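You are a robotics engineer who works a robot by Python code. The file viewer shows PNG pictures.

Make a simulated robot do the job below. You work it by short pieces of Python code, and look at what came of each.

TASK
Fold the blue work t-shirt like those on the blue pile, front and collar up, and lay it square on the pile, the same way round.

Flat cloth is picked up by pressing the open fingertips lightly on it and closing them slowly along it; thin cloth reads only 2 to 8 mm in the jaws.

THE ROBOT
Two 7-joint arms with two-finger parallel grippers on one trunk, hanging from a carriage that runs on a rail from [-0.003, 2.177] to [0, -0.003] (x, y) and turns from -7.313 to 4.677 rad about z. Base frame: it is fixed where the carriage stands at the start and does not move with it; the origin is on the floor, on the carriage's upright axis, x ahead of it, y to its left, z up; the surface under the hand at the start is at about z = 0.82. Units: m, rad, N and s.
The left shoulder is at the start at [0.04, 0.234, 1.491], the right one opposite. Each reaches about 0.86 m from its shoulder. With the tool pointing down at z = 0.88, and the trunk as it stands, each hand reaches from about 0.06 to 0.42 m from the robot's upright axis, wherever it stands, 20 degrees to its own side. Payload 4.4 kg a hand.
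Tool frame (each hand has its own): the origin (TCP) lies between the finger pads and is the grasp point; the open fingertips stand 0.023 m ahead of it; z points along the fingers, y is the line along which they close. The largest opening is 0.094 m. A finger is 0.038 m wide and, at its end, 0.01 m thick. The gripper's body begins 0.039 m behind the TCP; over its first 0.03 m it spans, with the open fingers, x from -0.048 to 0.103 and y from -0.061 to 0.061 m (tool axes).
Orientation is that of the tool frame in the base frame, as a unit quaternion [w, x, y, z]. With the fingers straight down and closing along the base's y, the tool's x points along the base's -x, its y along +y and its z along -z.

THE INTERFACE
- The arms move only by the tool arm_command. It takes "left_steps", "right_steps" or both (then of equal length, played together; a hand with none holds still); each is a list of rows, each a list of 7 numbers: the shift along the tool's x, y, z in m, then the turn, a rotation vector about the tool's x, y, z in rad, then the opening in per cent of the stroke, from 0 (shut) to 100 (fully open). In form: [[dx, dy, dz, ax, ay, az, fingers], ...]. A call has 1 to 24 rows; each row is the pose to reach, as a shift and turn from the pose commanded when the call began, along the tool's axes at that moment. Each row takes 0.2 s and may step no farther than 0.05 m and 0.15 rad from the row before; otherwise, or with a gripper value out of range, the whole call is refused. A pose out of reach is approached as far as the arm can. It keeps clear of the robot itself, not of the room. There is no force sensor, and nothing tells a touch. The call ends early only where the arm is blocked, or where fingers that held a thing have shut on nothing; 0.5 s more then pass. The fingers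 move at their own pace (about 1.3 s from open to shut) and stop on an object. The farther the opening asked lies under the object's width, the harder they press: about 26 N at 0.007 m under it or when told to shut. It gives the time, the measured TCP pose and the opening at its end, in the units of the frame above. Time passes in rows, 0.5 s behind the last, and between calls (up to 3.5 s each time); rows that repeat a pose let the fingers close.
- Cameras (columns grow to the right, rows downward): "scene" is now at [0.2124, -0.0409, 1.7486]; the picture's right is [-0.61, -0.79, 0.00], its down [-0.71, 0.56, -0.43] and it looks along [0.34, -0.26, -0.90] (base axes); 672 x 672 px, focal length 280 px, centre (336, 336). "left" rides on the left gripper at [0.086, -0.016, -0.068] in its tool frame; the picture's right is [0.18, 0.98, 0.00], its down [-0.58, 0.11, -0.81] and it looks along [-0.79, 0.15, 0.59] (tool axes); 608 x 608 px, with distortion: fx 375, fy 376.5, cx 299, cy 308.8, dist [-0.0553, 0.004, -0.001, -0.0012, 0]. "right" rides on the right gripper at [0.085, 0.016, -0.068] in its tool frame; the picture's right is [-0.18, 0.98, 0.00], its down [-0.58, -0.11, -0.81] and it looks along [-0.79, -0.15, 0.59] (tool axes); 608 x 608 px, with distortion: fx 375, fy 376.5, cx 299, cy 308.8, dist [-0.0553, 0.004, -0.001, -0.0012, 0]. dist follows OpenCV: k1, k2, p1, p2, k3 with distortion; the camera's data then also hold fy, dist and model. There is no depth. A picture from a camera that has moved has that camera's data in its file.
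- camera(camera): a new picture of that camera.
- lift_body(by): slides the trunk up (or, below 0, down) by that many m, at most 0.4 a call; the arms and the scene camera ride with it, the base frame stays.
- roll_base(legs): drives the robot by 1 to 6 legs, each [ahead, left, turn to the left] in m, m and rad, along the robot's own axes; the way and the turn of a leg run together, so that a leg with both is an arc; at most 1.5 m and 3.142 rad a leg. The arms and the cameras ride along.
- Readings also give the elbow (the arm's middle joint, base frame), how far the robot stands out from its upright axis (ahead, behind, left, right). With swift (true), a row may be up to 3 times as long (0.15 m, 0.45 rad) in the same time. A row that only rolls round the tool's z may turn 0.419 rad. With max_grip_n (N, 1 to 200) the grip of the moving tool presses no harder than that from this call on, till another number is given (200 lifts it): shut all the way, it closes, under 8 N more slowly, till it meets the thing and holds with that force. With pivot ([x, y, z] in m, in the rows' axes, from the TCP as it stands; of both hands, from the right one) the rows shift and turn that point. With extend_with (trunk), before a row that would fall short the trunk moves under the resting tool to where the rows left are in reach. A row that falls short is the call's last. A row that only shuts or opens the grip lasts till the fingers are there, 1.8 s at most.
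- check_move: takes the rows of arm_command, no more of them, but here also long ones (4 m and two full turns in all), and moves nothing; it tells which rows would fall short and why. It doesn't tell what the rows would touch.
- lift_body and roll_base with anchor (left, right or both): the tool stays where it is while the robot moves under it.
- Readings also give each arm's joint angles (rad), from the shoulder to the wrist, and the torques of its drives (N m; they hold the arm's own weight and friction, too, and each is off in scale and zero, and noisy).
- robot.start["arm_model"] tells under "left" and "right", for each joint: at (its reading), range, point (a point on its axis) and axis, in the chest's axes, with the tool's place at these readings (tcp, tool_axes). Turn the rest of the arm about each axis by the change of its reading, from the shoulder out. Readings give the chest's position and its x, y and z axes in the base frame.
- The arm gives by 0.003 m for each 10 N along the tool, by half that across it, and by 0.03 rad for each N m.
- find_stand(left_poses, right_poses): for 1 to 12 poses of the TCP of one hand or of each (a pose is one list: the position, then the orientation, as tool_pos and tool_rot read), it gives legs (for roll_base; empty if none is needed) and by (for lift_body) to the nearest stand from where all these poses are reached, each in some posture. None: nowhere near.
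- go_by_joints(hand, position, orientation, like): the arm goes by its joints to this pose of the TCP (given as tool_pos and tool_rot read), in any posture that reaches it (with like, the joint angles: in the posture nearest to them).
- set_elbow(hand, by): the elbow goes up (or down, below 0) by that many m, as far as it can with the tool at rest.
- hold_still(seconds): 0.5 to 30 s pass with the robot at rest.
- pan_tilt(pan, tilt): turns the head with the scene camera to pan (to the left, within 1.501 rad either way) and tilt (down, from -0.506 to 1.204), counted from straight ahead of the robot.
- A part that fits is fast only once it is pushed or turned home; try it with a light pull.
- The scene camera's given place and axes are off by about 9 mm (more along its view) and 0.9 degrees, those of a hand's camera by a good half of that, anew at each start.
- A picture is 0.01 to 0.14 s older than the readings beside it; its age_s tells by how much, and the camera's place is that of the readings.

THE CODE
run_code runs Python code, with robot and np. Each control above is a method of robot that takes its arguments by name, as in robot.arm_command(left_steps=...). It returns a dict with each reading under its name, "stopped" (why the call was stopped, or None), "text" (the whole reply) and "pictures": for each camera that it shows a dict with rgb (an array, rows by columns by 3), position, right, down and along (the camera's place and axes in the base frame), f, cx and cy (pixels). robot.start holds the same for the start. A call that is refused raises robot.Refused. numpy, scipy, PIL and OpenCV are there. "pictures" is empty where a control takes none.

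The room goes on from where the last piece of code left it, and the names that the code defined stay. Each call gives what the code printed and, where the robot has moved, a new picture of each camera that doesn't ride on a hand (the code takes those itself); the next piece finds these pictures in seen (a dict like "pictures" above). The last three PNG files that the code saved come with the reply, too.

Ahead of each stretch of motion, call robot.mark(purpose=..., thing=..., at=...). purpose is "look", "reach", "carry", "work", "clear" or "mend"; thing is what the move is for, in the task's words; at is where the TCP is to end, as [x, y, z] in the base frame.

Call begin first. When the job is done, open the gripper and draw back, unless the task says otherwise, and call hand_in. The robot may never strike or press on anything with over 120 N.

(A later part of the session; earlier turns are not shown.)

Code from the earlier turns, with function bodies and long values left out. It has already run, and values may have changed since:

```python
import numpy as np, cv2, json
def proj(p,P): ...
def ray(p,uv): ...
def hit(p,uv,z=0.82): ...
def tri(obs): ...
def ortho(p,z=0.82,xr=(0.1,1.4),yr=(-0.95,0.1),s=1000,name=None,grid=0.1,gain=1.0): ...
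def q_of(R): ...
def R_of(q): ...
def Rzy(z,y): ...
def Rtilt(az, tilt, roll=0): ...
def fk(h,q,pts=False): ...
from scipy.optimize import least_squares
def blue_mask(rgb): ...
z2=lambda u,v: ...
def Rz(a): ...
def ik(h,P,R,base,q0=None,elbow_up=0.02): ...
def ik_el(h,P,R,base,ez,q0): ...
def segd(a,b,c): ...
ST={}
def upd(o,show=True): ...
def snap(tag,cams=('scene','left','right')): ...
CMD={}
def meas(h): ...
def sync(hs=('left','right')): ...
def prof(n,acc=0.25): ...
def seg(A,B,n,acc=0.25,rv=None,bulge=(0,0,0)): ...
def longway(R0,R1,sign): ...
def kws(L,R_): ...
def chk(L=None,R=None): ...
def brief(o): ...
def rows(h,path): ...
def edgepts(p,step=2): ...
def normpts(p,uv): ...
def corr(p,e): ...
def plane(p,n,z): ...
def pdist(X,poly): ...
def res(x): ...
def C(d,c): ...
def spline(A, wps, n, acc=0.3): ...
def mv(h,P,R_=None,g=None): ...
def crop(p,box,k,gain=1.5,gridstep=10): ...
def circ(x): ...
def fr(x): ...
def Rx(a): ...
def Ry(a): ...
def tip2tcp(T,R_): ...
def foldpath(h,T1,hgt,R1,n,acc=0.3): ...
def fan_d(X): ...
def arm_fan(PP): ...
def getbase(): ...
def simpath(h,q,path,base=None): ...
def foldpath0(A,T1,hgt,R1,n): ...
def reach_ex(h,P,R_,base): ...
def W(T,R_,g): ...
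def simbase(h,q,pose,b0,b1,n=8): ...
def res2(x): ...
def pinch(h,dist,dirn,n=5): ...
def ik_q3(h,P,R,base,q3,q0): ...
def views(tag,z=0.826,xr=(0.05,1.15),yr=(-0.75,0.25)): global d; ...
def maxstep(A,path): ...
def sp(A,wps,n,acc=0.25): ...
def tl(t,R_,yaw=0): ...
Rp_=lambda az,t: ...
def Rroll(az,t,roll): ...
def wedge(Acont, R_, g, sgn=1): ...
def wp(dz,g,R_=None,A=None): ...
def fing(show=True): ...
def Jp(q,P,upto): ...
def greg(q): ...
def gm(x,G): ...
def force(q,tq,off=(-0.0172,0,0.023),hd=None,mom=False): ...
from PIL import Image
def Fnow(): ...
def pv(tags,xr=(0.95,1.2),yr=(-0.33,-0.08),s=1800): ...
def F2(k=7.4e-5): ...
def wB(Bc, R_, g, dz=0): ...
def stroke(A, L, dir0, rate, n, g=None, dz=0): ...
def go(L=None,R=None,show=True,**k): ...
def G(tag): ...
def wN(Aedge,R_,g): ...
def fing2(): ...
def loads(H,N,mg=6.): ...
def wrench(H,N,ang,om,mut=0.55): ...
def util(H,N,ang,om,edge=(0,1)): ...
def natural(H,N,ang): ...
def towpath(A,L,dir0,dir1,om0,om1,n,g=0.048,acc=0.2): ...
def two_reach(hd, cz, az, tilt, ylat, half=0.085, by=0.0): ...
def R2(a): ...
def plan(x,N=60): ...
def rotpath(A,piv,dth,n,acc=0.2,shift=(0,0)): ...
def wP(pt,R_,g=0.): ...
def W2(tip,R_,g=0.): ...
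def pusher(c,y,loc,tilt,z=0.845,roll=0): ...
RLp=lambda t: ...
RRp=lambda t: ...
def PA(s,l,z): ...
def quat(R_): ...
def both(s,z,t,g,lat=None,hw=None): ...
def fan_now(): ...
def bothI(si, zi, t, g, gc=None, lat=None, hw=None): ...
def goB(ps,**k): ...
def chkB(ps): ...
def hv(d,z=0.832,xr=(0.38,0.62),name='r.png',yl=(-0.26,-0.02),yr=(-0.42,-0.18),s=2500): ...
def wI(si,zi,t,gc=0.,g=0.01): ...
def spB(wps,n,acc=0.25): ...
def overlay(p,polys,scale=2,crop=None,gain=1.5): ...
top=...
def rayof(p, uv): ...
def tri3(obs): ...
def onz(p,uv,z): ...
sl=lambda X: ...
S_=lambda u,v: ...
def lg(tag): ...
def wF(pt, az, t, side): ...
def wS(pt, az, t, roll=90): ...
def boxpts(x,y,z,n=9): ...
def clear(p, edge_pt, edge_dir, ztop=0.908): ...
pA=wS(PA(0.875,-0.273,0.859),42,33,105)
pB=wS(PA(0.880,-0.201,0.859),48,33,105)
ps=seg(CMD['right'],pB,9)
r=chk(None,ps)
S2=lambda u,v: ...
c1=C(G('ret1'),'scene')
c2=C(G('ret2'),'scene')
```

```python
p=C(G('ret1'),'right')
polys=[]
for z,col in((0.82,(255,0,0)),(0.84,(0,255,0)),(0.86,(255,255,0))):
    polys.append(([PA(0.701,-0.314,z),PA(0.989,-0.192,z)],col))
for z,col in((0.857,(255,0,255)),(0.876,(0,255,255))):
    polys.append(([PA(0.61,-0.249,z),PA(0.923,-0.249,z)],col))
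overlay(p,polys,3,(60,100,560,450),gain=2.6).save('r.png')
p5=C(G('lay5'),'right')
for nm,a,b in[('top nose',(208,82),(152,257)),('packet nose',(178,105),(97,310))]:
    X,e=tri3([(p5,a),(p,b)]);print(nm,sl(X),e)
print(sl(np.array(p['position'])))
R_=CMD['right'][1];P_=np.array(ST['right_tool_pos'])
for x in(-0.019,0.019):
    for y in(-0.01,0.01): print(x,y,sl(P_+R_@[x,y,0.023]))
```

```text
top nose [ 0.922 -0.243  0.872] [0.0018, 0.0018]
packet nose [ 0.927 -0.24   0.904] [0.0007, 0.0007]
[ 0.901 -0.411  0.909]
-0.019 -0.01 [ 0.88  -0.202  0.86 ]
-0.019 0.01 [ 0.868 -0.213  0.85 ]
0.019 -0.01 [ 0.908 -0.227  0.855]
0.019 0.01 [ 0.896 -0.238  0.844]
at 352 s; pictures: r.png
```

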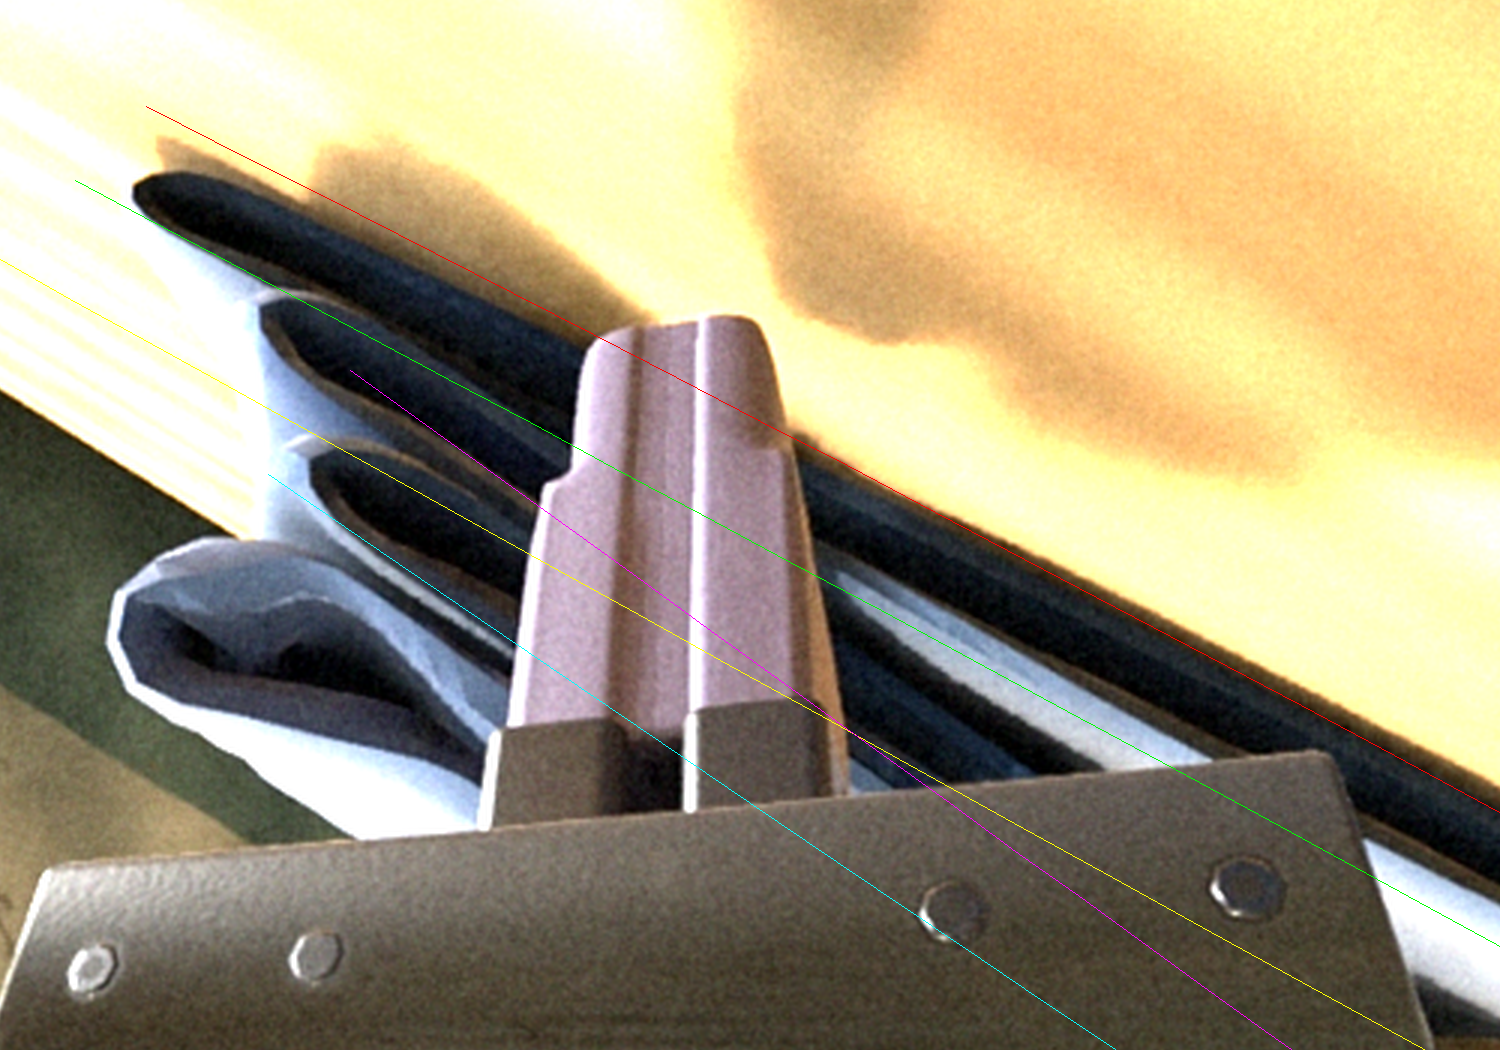

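```python
c0=PA(0.880,-0.201,0.859);print(c0)
pB=wS(c0+[-0.002,0.052,0],57,33,112)
ps=seg(CMD['right'],pB,6)
r=chk(None,ps)
if 'every row' in r['text']:
    robot.mark(purpose='mend',thing='blue pile',at=list(map(float,np.round(pB[0],3))))
    o=go(None,ps);print(fan_now(),F2())
    d=snap('ret3',('scene','right'))
    overlay(C(d,'scene'),[],5,(270,190,510,380)).save('s2.png')
    overlay(C(d,'right'),[],2,gain=1.8).save('r.png')
    ortho(C(d,'scene'),z=0.85,xr=(0.45,1.05),yr=(-0.58,0.02),s=1800,name='l.png',gain=1.8,grid=0.05)
```

```text
[ 0.81015741 -0.39805272  0.859     ]
CHECK every row is in reach
left [0.5213, 0.4906, 1.0395] cmd [0.5208 0.4913 1.0394] w 0.0925 q [1.613, 0.391, -1.428, 1.306, 1.073, -1.429, -0.545] tq [25.5, -0.33, 7.99, -2.35, -0.29, -0.06, 0.3] el [0.139, 0.5101, 1.122]
right [0.806, -0.3757, 0.871] cmd [ 0.8055 -0.3756  0.8694] w 0.0 q [1.662, 1.386, -2.084, 0.866, 2.436, -0.995, -2.416] tq [13.57, -3.05, 6.26, -1.83, 0.56, -0.1, -0.1] el [0.444, -0.423, 1.096]
t 353.8 stopped None chest [0.0004, -0.001, 1.1027] ["right joints allow a turn about the tool's z of: [5.411, -0.524]"]
0.289 Fx -0.6 Fy(mast) -4.2 Fy(tq) -2.2 N 2.6
at 354 s; pictures: scene, s2.png, r.png, l.png
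```

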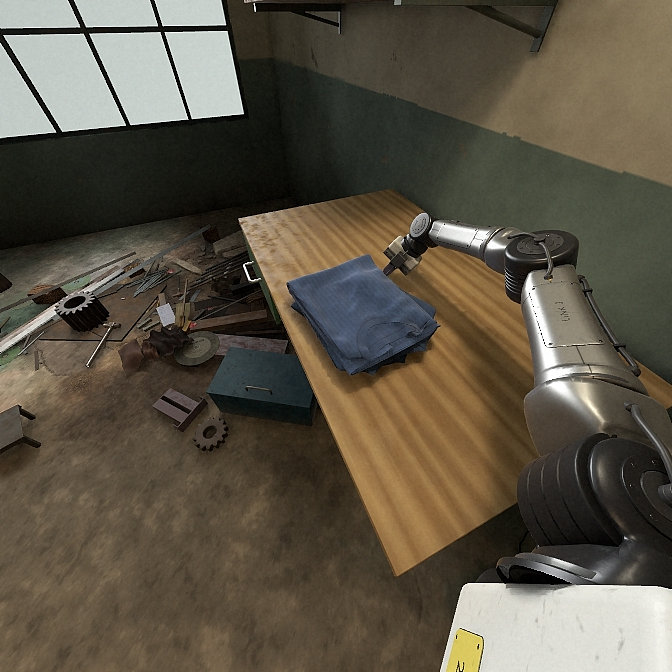

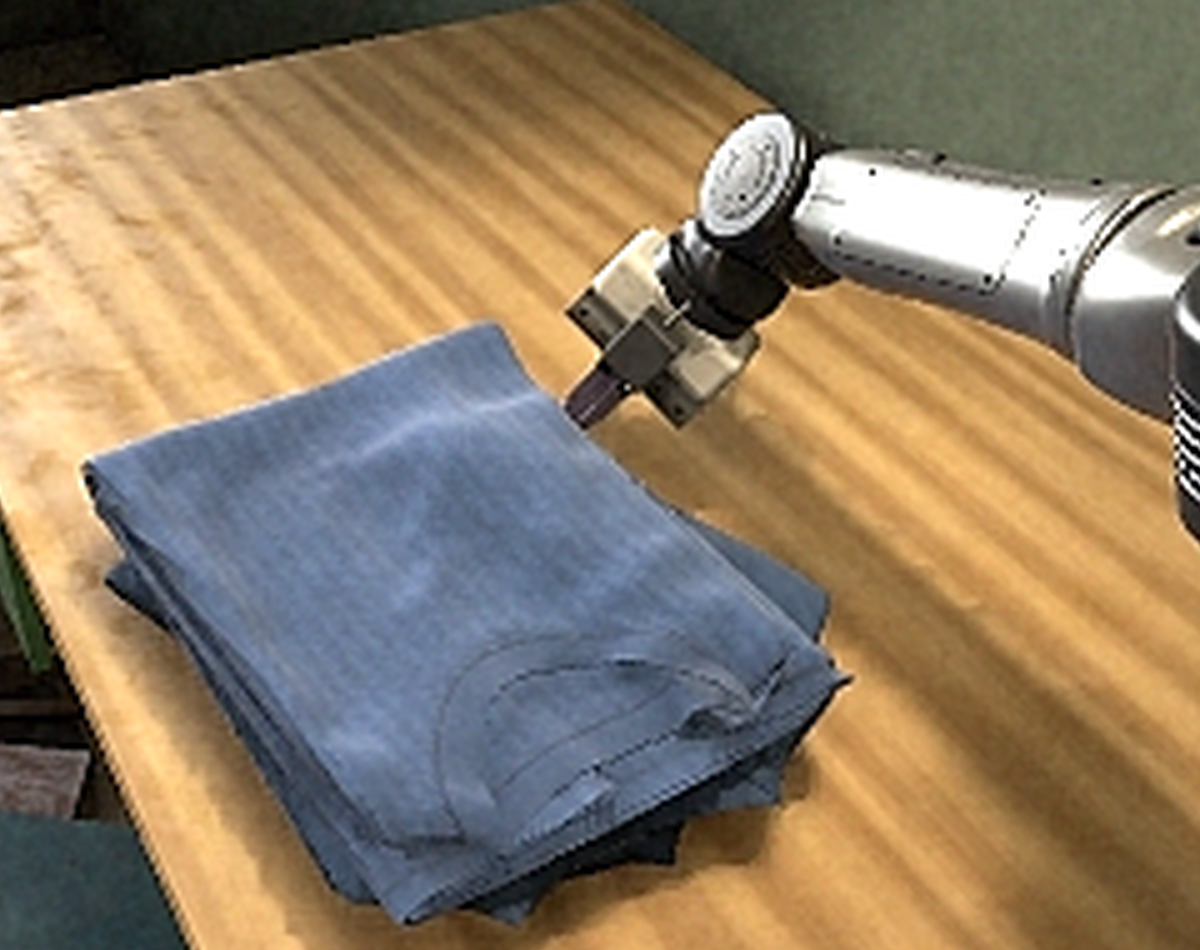

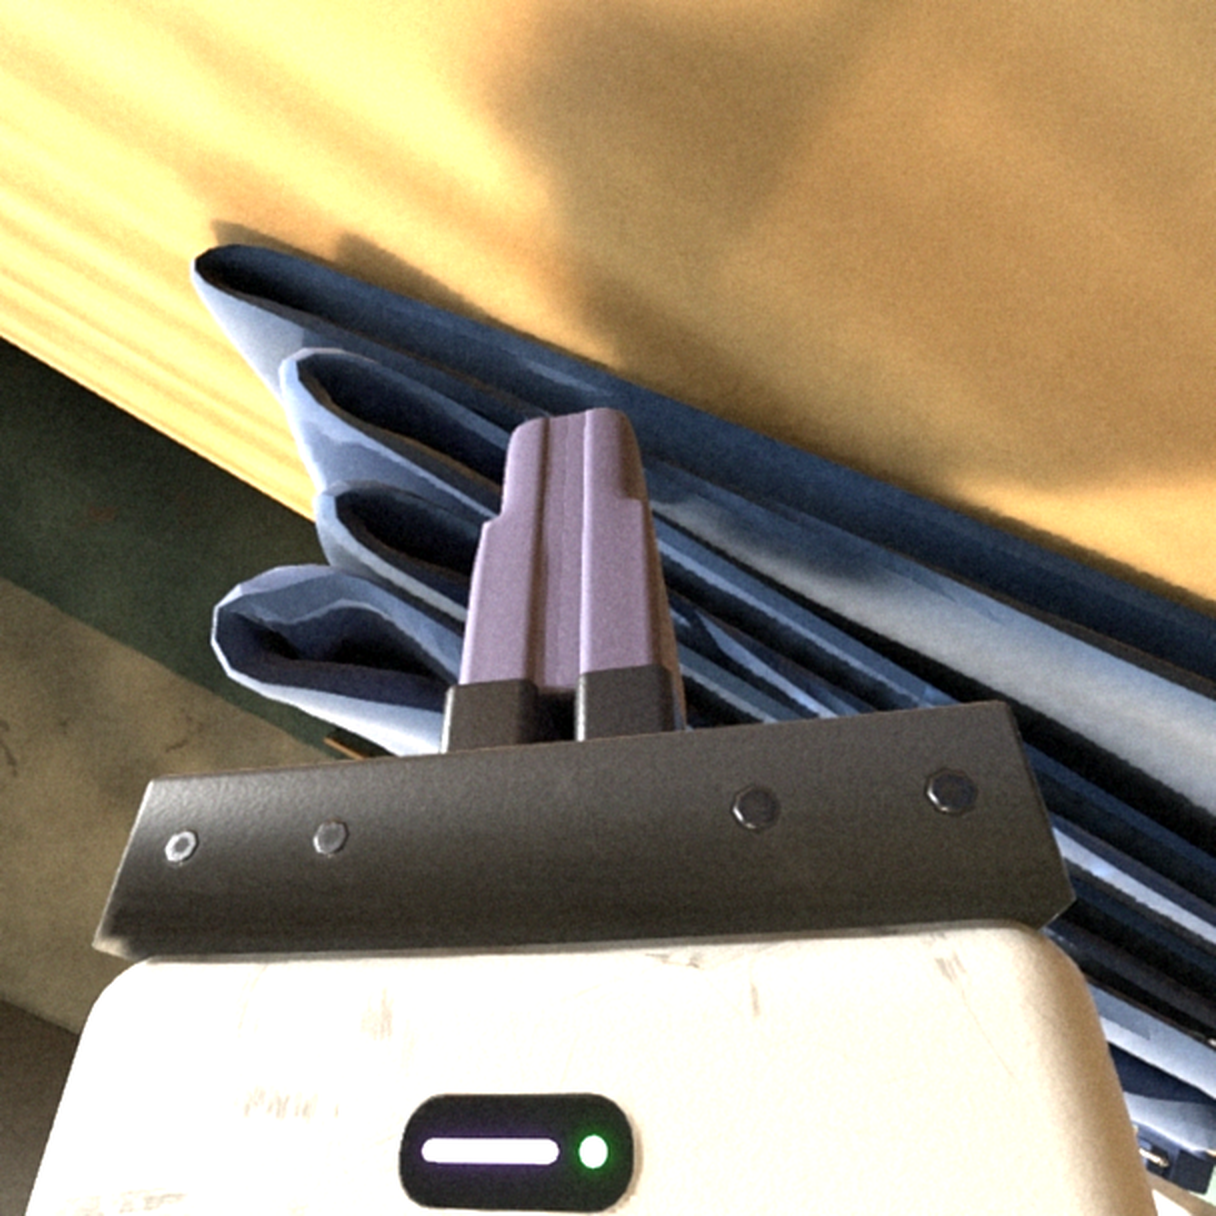

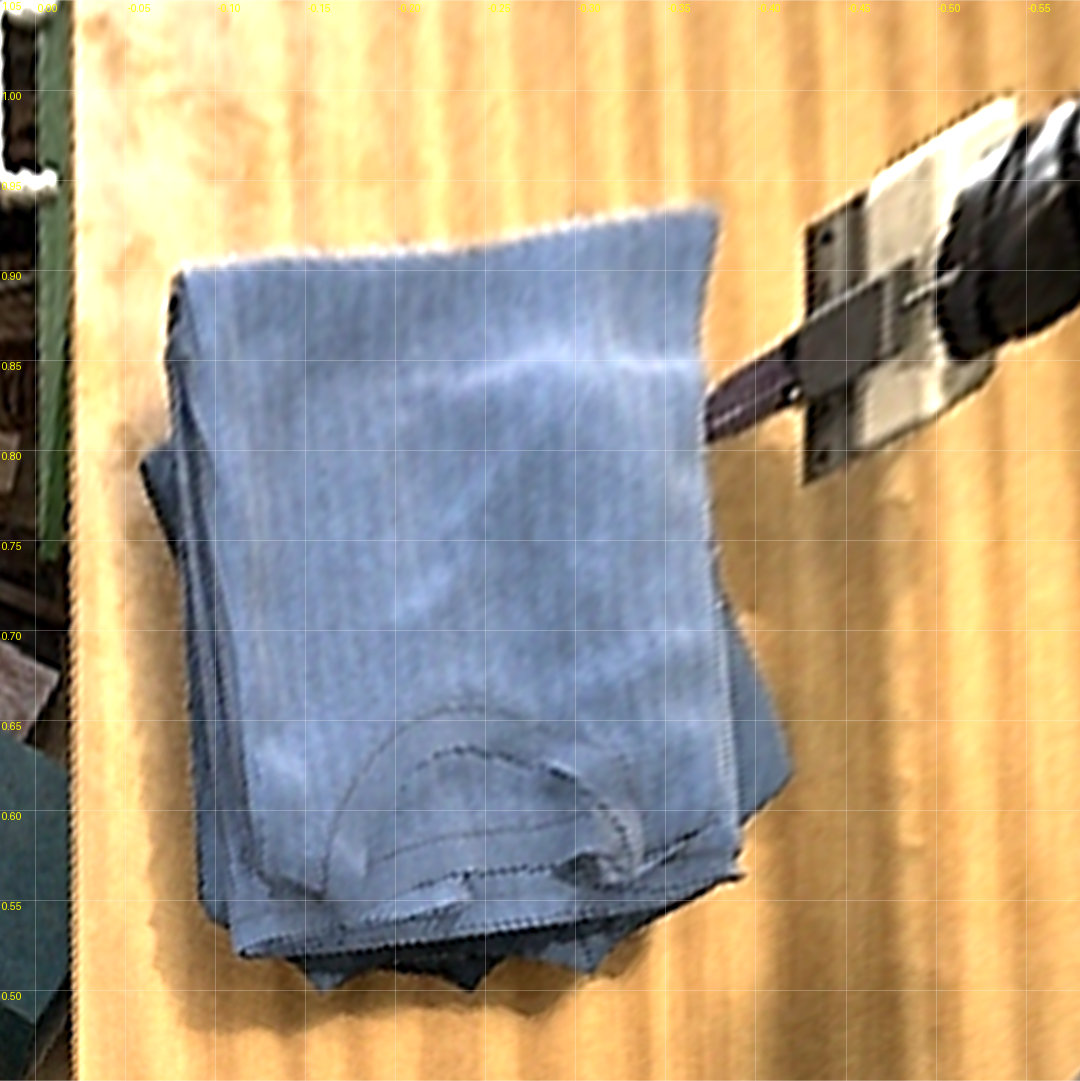

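```python
S3=lambda u,v:(u/5+270-0.5,v/5+190-0.5)
c3=C(G('ret3'),'scene');r3=C(G('ret3'),'right')
OUT=np.array([(0.156,0.135),(0.156,-0.135),(-0.157,-0.135),(-0.205,-0.072),(-0.19,0),(-0.205,0.072),(-0.157,0.135),(0.156,0.135)])
LOC={'fL':OUT[0],'fR':OUT[1],'sR':OUT[2],'nR':OUT[3],'nL':OUT[5],'sL':OUT[6]}
def fitpose(pts):
    A=np.array([LOC[k] for k,_ in pts]);B=np.array([p[:2] for _,p in pts])
    f=lambda x:(A@R2(x[2]).T+x[:2]-B).ravel()
    s=least_squares(f,[B[:,0].mean(),B[:,1].mean(),0.5]);return s.x,np.round(s.fun,3)
def outl(x,z): return np.c_[OUT@R2(x[2]).T+x[:2],np.full(len(OUT),z)]
hr=lambda u,v,z:onz(r3,(u/2-0.5,v/2-0.5),z)
bot=[('fL',onz(c3,S3(106,582),0.83)),('sR',onz(c3,S3(830,598),0.838)),('nL',onz(c3,S3(672,863),0.83)),('fR',hr(195,265,0.834))]
midl=[('sL',onz(c3,S3(340,892),0.85)),('nL',onz(c3,S3(518,925),0.85)),('fR',hr(283,370,0.853))]
topl=[('nR',onz(c3,S3(778,803),0.87)),('fR',hr(316,505,0.872)),('fL',onz(c3,S3(97,512),0.87))]
XP={}
for nm,pts in(('bot',bot),('mid',midl),('top',topl)):
    x,res=fitpose(pts);XP[nm]=x;print(nm,np.round(x[:2],3),round(np.degrees(x[2]),1),res,[(k,np.round(p[:2],3)) for k,p in pts])
pl=[(outl(XP['bot'],0.832),(255,0,0)),(outl(XP['mid'],0.851),(0,255,0)),(outl(XP['top'],0.87),(255,255,0))]
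overlay(c3,pl,6,(270,230,460,390),gain=1.8).save('s2.png')
```

```text
bot [ 0.722 -0.245] 22.0 [ 0.003  0.001  0.     0.001 -0.006 -0.002  0.003 -0.001] [('fL', array([ 0.813, -0.062])), ('sR', array([ 0.627, -0.43 ])), ('nL', array([ 0.511, -0.253])), ('fR', array([ 0.914, -0.311]))]
mid [ 0.711 -0.215] 4.4 [-0.003  0.001  0.002  0.     0.001 -0.001] [('sL', array([ 0.548, -0.093])), ('nL', array([ 0.499, -0.159])), ('fR', array([ 0.876, -0.336]))]
top [ 0.69 -0.21] 4.9 [-0.006 -0.005 -0.    -0.     0.007  0.005] [('nR', array([ 0.499, -0.294])), ('fR', array([ 0.858, -0.331])), ('fL', array([ 0.827, -0.067]))]
at 354 s; pictures: s2.png
```

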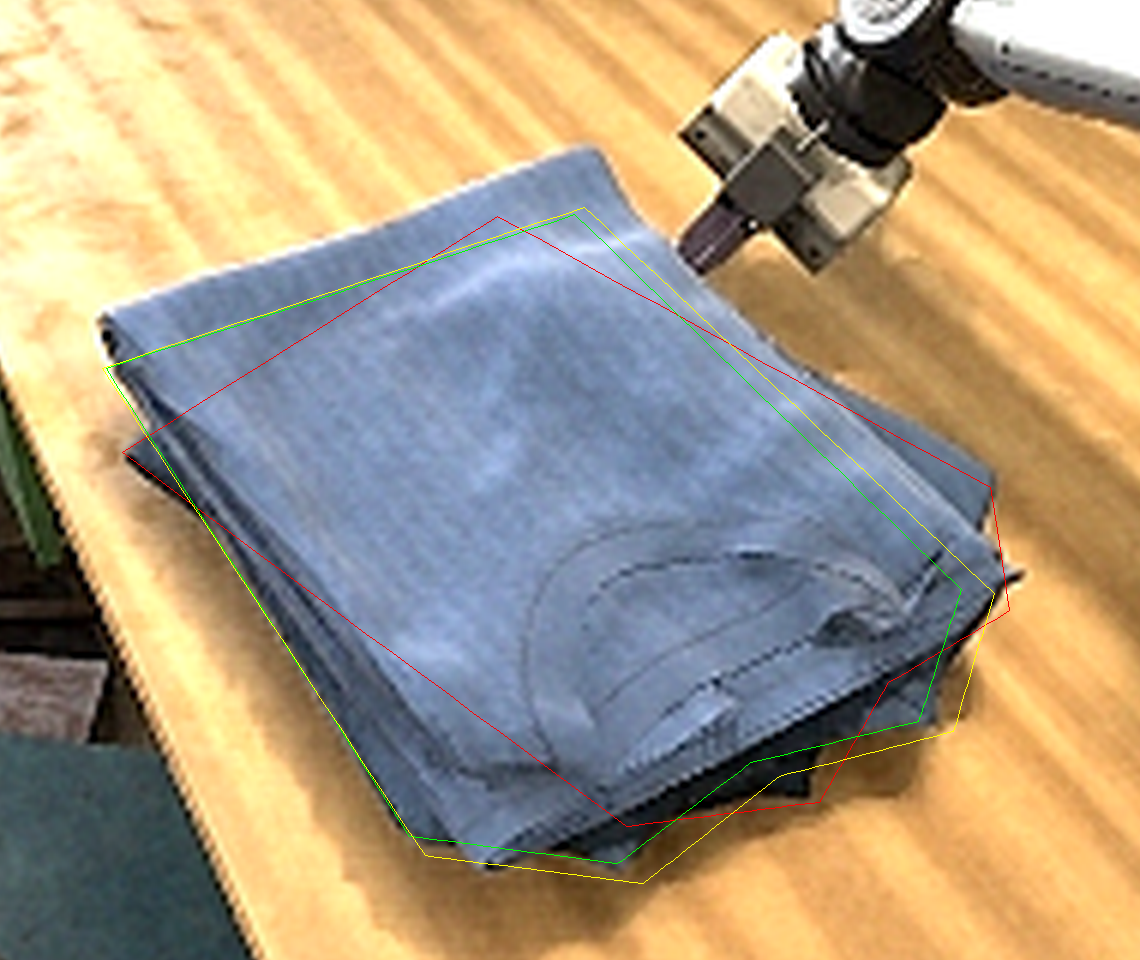

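```python
def wSL(pt,az,t,roll=-90):
    R_=Rroll(az,t,roll);return (np.array(pt,float)-R_@np.array([-0.019,0.01,0.023]),R_,0.)
def locp(x,u,v,z): return np.r_[x[:2]+R2(x[2])@np.array([u,v]),z]
def tipz(p): return np.round([(p[0]+p[1]@[x,y,0.023])[2] for x in(-0.019,0.019) for y in(-0.01,0.01)],4)
rc=wS(locp(XP['bot'],-0.122,-0.135,0.838),64,25,112);print(np.round(locp(XP['bot'],-0.122,-0.135,0.838),3),tipz(rc),clear(rc,locp(XP['bot'],-0.122,-0.135,0.838),XP['bot'][2],0.898))
rpre=wS(locp(XP['bot'],-0.115,-0.162,0.875),64,25,112)
for h_ in(33,20,10,2):
    q,e1,e2,PP=ik_el('right',rc[0],rc[1],(0,np.radians(h_),1.10),1.09,ST['right_joint angles']);print(h_,round(reach_ex('right',rpre[0],rpre[1],(0,np.radians(h_),1.10)),3),np.round(q,2),round(e1,4),round(arm_fan(PP),3))
for pt,az in((locp(XP['mid'],-0.13,0.16,0.846),-45),(locp(XP['bot'],-0.13,0.135,0.846),-40),(np.array([0.649,-0.293,0.84]),-30)):
    p=wSL(pt,az,35);q,e1,e2,PP=ik_el('left',p[0],p[1],(0,np.radians(2),1.10),1.1,ST['left_joint angles']);print(np.round(pt,3),tipz(p),round(reach_ex('left',p[0],p[1],(0,np.radians(2),1.10)),3),np.round(q,2),round(e1,4))
ps=sp(CMD['right'],[wS([0.775,-0.40,0.875],60,30,112),rpre],7)
r=chk(None,ps)
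```

```text
[ 0.659 -0.415  0.838] [0.838  0.8302 0.832  0.8241] (np.float64(-0.0033078305679278977), np.float64(0.8557629555899826))
33 0.605 [ 1.58  1.8  -1.88  1.37  2.04 -1.07 -2.33] 0.0 0.216
20 0.623 [ 1.56  1.44 -1.87  1.26  2.07 -1.05 -2.31] 0.0 0.191
10 0.647 [ 1.57  1.14 -1.91  1.12  2.14 -1.06 -2.34] 0.0 0.172
2 0.671 [ 1.58  0.88 -1.96  0.95  2.24 -1.08 -2.41] 0.0 0.163
[ 0.569 -0.065  0.846] [0.8345 0.846  0.8345 0.846 ] 0.525 [ 1.6   0.27 -1.92  1.64  1.12 -0.74 -0.77] 0.0
[ 0.551 -0.168  0.846] [0.8345 0.846  0.8345 0.846 ] 0.555 [ 1.6   0.   -1.92  1.5   1.07 -0.84 -0.52] 0.0
[ 0.649 -0.293  0.84 ] [0.8285 0.84   0.8285 0.84  ] 0.706 [ 1.34 -0.35 -1.57  0.78  0.97 -0.92 -0.85] 0.0297
CHECK every row is in reach
at 354 s; pictures: scene
```

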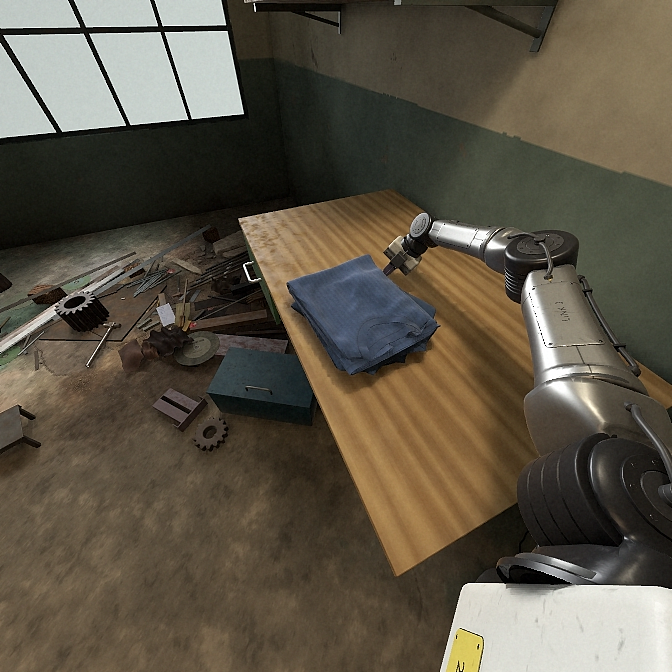

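```python
pt=locp(XP['bot'],-0.122,-0.135,0.839)
for az,t,ro in[(72,32,105),(78,32,105),(75,38,100),(80,30,112),(80,35,108),(70,42,100),(85,30,115)]:
    p=wS(pt,az,t,ro);s=''
    for h_ in(10,4):
        q,e1,e2,PP=ik_el('right',p[0],p[1],(0,np.radians(h_),1.10),1.07,ST['right_joint angles']);s+=' ex %.3f q %s e %.3f|'%(reach_ex('right',p[0],p[1],(0,np.radians(h_),1.10)),np.round(q,2),e1)
    print(az,t,ro,tipz(p),np.round(clear(p,pt,XP['bot'][2],0.895),3),s)
```

```text
72 32 105 [0.839  0.8288 0.8338 0.8236] [0.002 0.846]  ex 0.646 q [ 1.44  1.11 -1.74  0.99  2.25 -1.16 -2.72] e 0.000| ex 0.664 q [ 1.48  0.92 -1.81  0.85  2.32 -1.18 -2.77] e 0.000|
78 32 105 [0.839  0.8288 0.8338 0.8236] [0.006 0.846]  ex 0.657 q [ 1.46  1.07 -1.77  0.91  2.29 -1.23 -2.85] e 0.000| ex 0.674 q [ 1.49  0.86 -1.86  0.75  2.38 -1.26 -2.91] e 0.000|
75 38 100 [0.839  0.8269 0.8349 0.8228] [0.005 0.838]  ex 0.658 q [ 1.4   1.09 -1.7   0.9   2.38 -1.21 -2.95] e 0.000| ex 0.675 q [ 1.35  0.89 -1.55  0.74  2.27 -1.3  -2.95] e 0.000|
80 30 112 [0.839  0.8297 0.8319 0.8226] [0.005 0.847]  ex 0.657 q [ 1.46  1.06 -1.75  0.91  2.25 -1.26 -2.73] e 0.000| ex 0.675 q [ 1.49  0.85 -1.85  0.75  2.33 -1.28 -2.79] e 0.000|
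80 35 108 [0.839  0.8281 0.8323 0.8214] [0.007 0.839]  ex 0.663 q [ 1.47  1.05 -1.83  0.86  2.4  -1.25 -2.89] e 0.000| ex 0.681 q [ 1.49  0.83 -1.92  0.68  2.5  -1.3  -2.95] e 0.000|
70 42 100 [0.839  0.8258 0.8346 0.8214] [0.005 0.831]  ex 0.651 q [ 1.44  1.12 -1.82  0.95  2.53 -1.11 -2.95] e 0.000| ex 0.668 q [ 1.41  0.93 -1.74  0.81  2.48 -1.17 -2.95] e 0.000|
85 30 115 [0.839  0.8299 0.831  0.8219] [0.007 0.846]  ex 0.665 q [ 1.47  1.03 -1.78  0.84  2.28 -1.31 -2.78] e 0.000| ex 0.683 q [ 1.5   0.81 -1.91  0.66  2.39 -1.34 -2.86] e 0.000|
at 354 s; pictures: none, as the robot has not moved
```

```python
RC=lambda v,z:wS(locp(XP['bot'],-0.120,v,z),77,30,112)
rpre=RC(-0.158,0.868)
ps=sp(CMD['right'],[wS([0.775,-0.40,0.875],64,32,112),rpre],7)
r=chk(None,ps)
if 'every row' in r['text']:
    robot.mark(purpose='mend',thing='blue pile',at=list(map(float,np.round(rpre[0],3))))
    o=go(None,ps,False)
    if not o['bad']:
        o=robot.roll_base(legs=[[0,0,float(np.radians(-26))]],anchor='right');upd(o,False);sync();brief(o);print(fan_now(),np.degrees(getbase()[1]))
        o=robot.pan_tilt(pan=-0.5,tilt=0.95);upd(o,False)
    d=snap('ret4')
    overlay(C(d,'scene'),pl,2,gain=1.3).save('s2.png')
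```

```text
CHECK every row is in reach
left [0.6847, 0.2093, 1.0395] cmd [0.6847 0.2093 1.0395] w 0.0925 q [1.613, 0.391, -1.428, 1.306, 1.073, -1.429, -0.545] tq [24.73, -0.16, 8.28, -1.64, -0.41, 0.03, 0.3] el [0.351, 0.395, 1.123]
right [0.6749, -0.4671, 0.8799] cmd [ 0.6749 -0.4671  0.8799] w 0.0 q [1.569, 0.956, -1.93, 0.764, 2.382, -1.29, -2.765] tq [25.34, -0.56, 6.79, -2.74, 0.42, 0.16, -0.01] el [0.343, -0.485, 1.092]
t 360.0 stopped None chest [-0.0, -0.0006, 1.103] []
0.184 7.174761509313068
at 361 s; pictures: scene, s2.png
```

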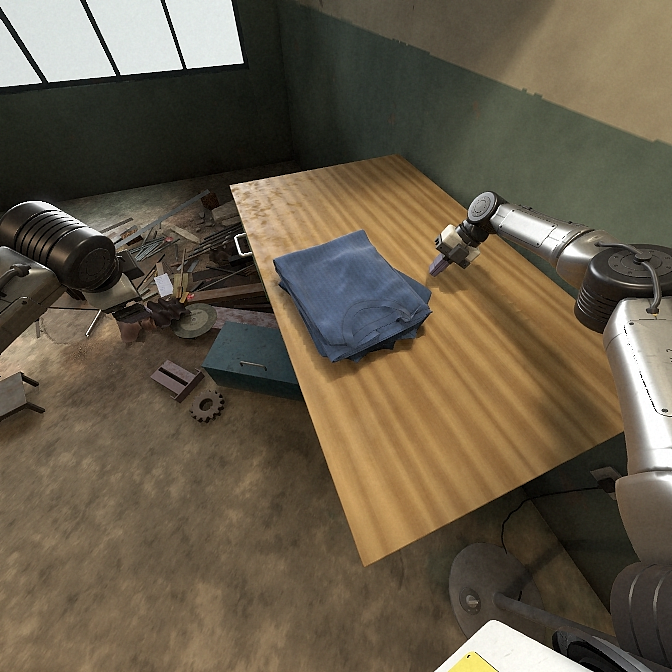

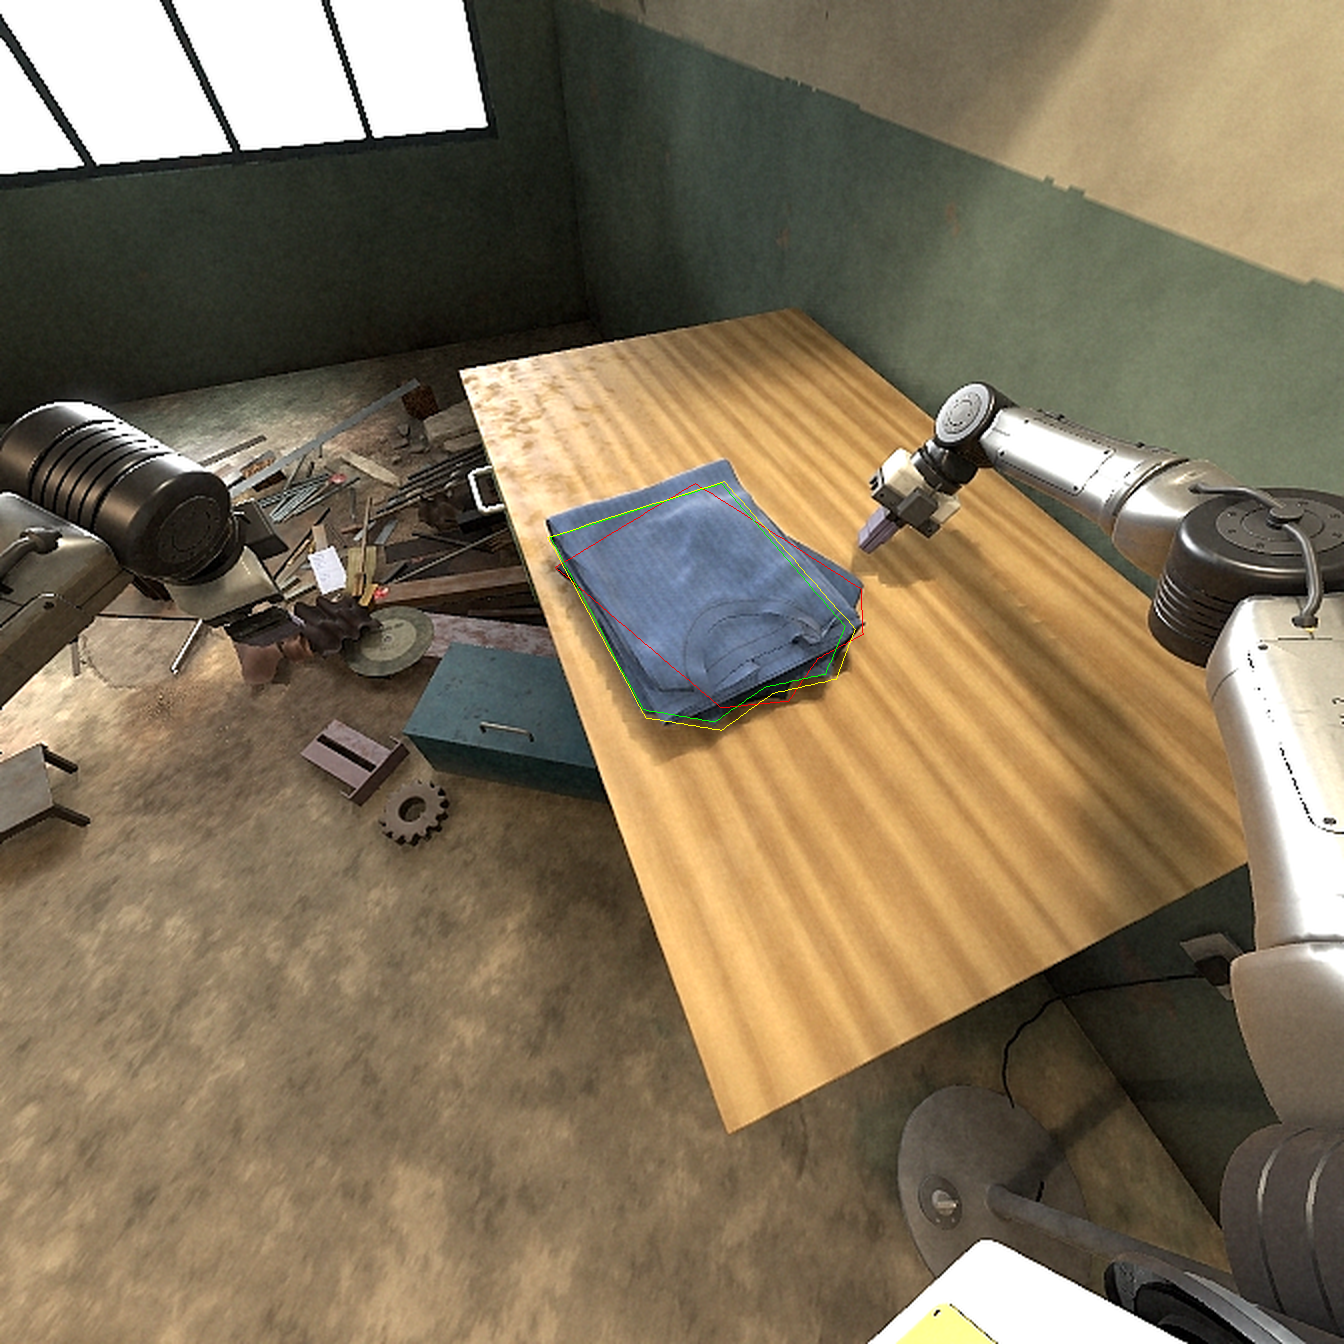

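```python
l0=wSL(locp(XP['mid'],-0.125,0.152,0.848),-58,38)
psL=sp(CMD['left'],[wSL([0.585,0.0,0.925],-42,36),l0],12)
psL=[(p[0],p[1],0.) for p in psL]
n=len(psL)
psR=sp(CMD['right'],[RC(-0.147,0.846),RC(-0.136,0.840)],n)
r=chk(psL,psR)
if 'every row' in r['text']:
    robot.mark(purpose='mend',thing='blue pile',at=list(map(float,np.round(l0[0],3))))
    o=go(psL,psR);print(fan_now(),F2())
    d=snap('ret5')
    overlay(C(d,'scene'),pl,5,(230,190,480,400),gain=1.5).save('s2.png')
    Image.fromarray(np.hstack([np.array(overlay(C(d,c),pl,1,gain=1.9)) for c in('left','right')])).save('l.png')
```

```text
CHECK every row is in reach
left [0.5787, -0.0431, 0.8595] cmd [ 0.5794 -0.0441  0.86  ] w 0.0 q [1.297, 0.197, -1.513, 1.468, 1.203, -0.894, -1.405] tq [22.93, -1.38, 8.42, 0.17, -0.11, 0.27, 0.28] el [0.362, 0.325, 1.003]
right [0.6703, -0.4464, 0.8532] cmd [ 0.6694 -0.4438  0.8517] w 0.0 q [1.497, 0.976, -1.847, 0.857, 2.316, -1.225, -2.717] tq [22.6, -1.57, 6.41, 0.66, 0.77, -0.11, -0.07] el [0.338, -0.489, 1.077]
t 365.1 stopped None chest [0.0005, -0.0012, 1.1026] ["left joints allow a turn about the tool's z of: [1.745, -5.061]", "right joints allow a turn about the tool's z of: [5.934, -0.349]"]
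0.179 Fx -0.8 Fy(mast) -5.4 Fy(tq) -5.2 N 4.5
at 365 s; pictures: scene, s2.png, l.png
```

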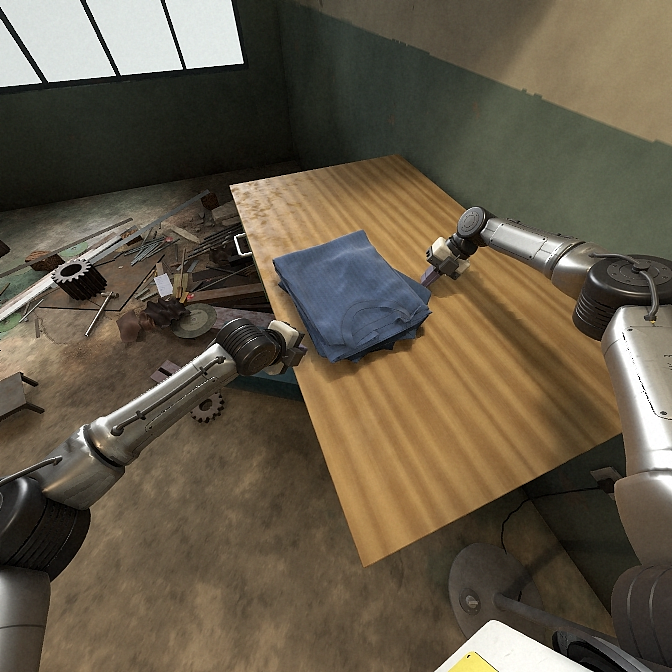

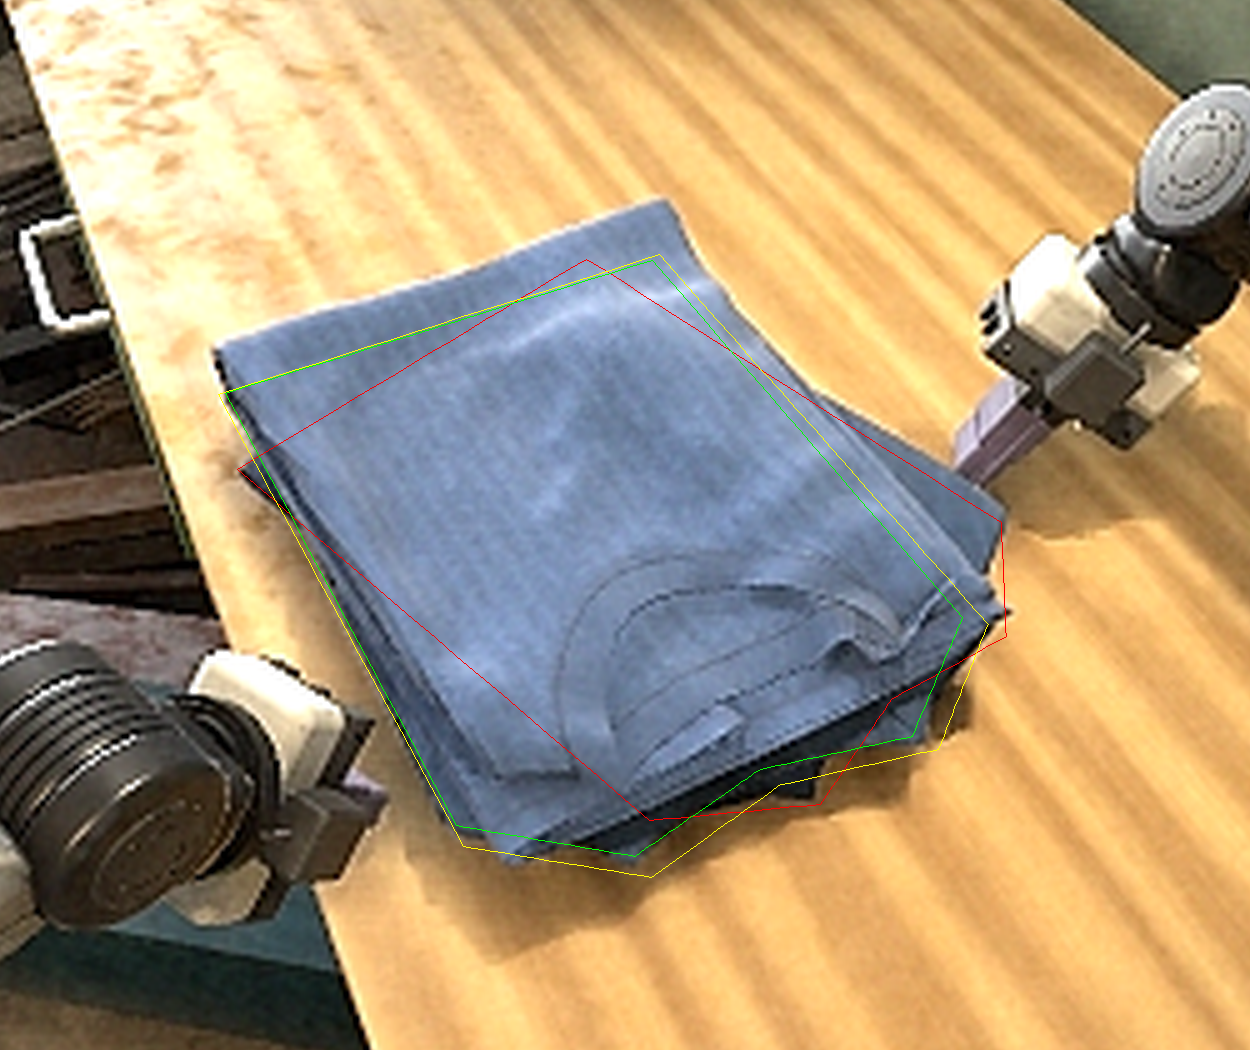

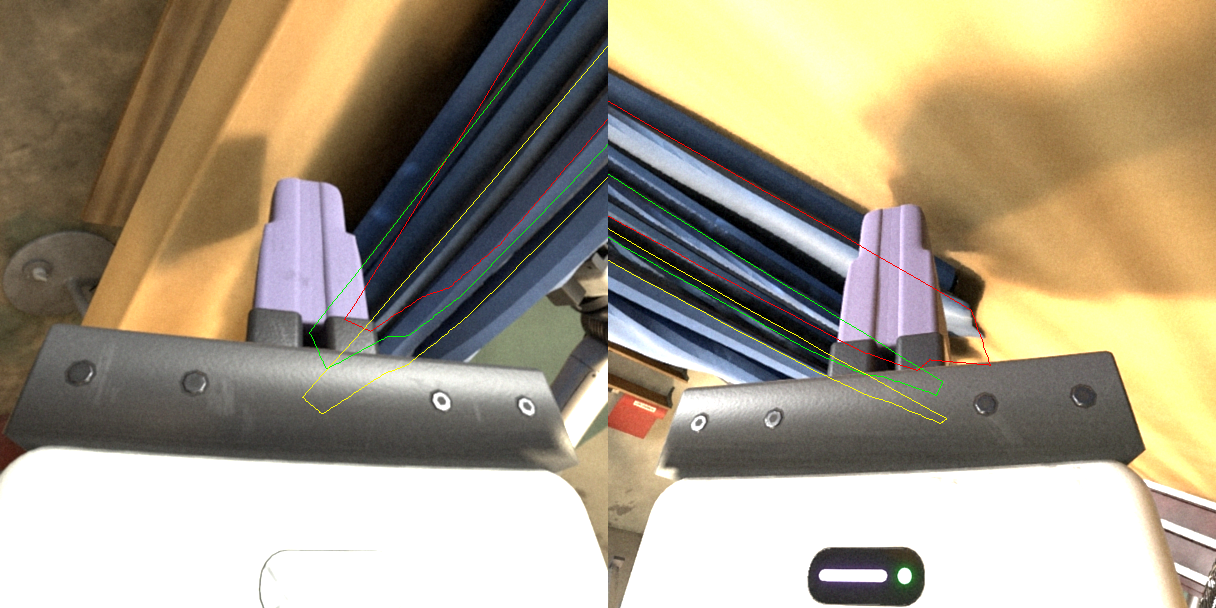

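```python
l1=wSL(locp(XP['bot'],-0.128,0.139,0.848),-48,38)
psL=seg(CMD['left'],l1,10)
r=chk(psL,None)
if 'every row' in r['text']:
    robot.mark(purpose='mend',thing='blue pile',at=list(map(float,np.round(l1[0],3))))
    o=go(psL,None);print(fan_now(),F2())
    d=snap('ret6')
    plb=[(outl(XP['bot'],0.832),(255,0,0)),(outl(XP['bot'],0.87),(255,255,0))]
    overlay(C(d,'scene'),plb,5,(230,190,480,400),gain=1.5).save('s2.png')
    Image.fromarray(np.hstack([np.array(overlay(C(d,c),[],1,gain=1.9)) for c in('left','right')])).save('l.png')
```

```text
CHECK every row is in reach
left [0.5505, -0.1315, 0.86] cmd [ 0.5506 -0.1345  0.86  ] w 0.0 q [1.278, -0.003, -1.529, 1.438, 0.939, -0.991, -1.004] tq [20.63, -5.96, 7.88, -0.05, 0.06, 0.64, 0.22] el [0.371, 0.25, 0.996]
right [0.6703, -0.4457, 0.8532] cmd [ 0.6694 -0.4438  0.8517] w 0.0 q [1.497, 0.976, -1.847, 0.857, 2.316, -1.225, -2.717] tq [22.9, -1.32, 6.07, 0.52, 0.79, -0.21, -0.14] el [0.338, -0.489, 1.077]
t 367.5 stopped None chest [0.0006, -0.0007, 1.1026] ["left joints allow a turn about the tool's z of: [2.967, -3.491]"]
0.18 Fx 0.3 Fy(mast) -0.7 Fy(tq) -4.8 N 4.0
at 368 s; pictures: scene, s2.png, l.png
```

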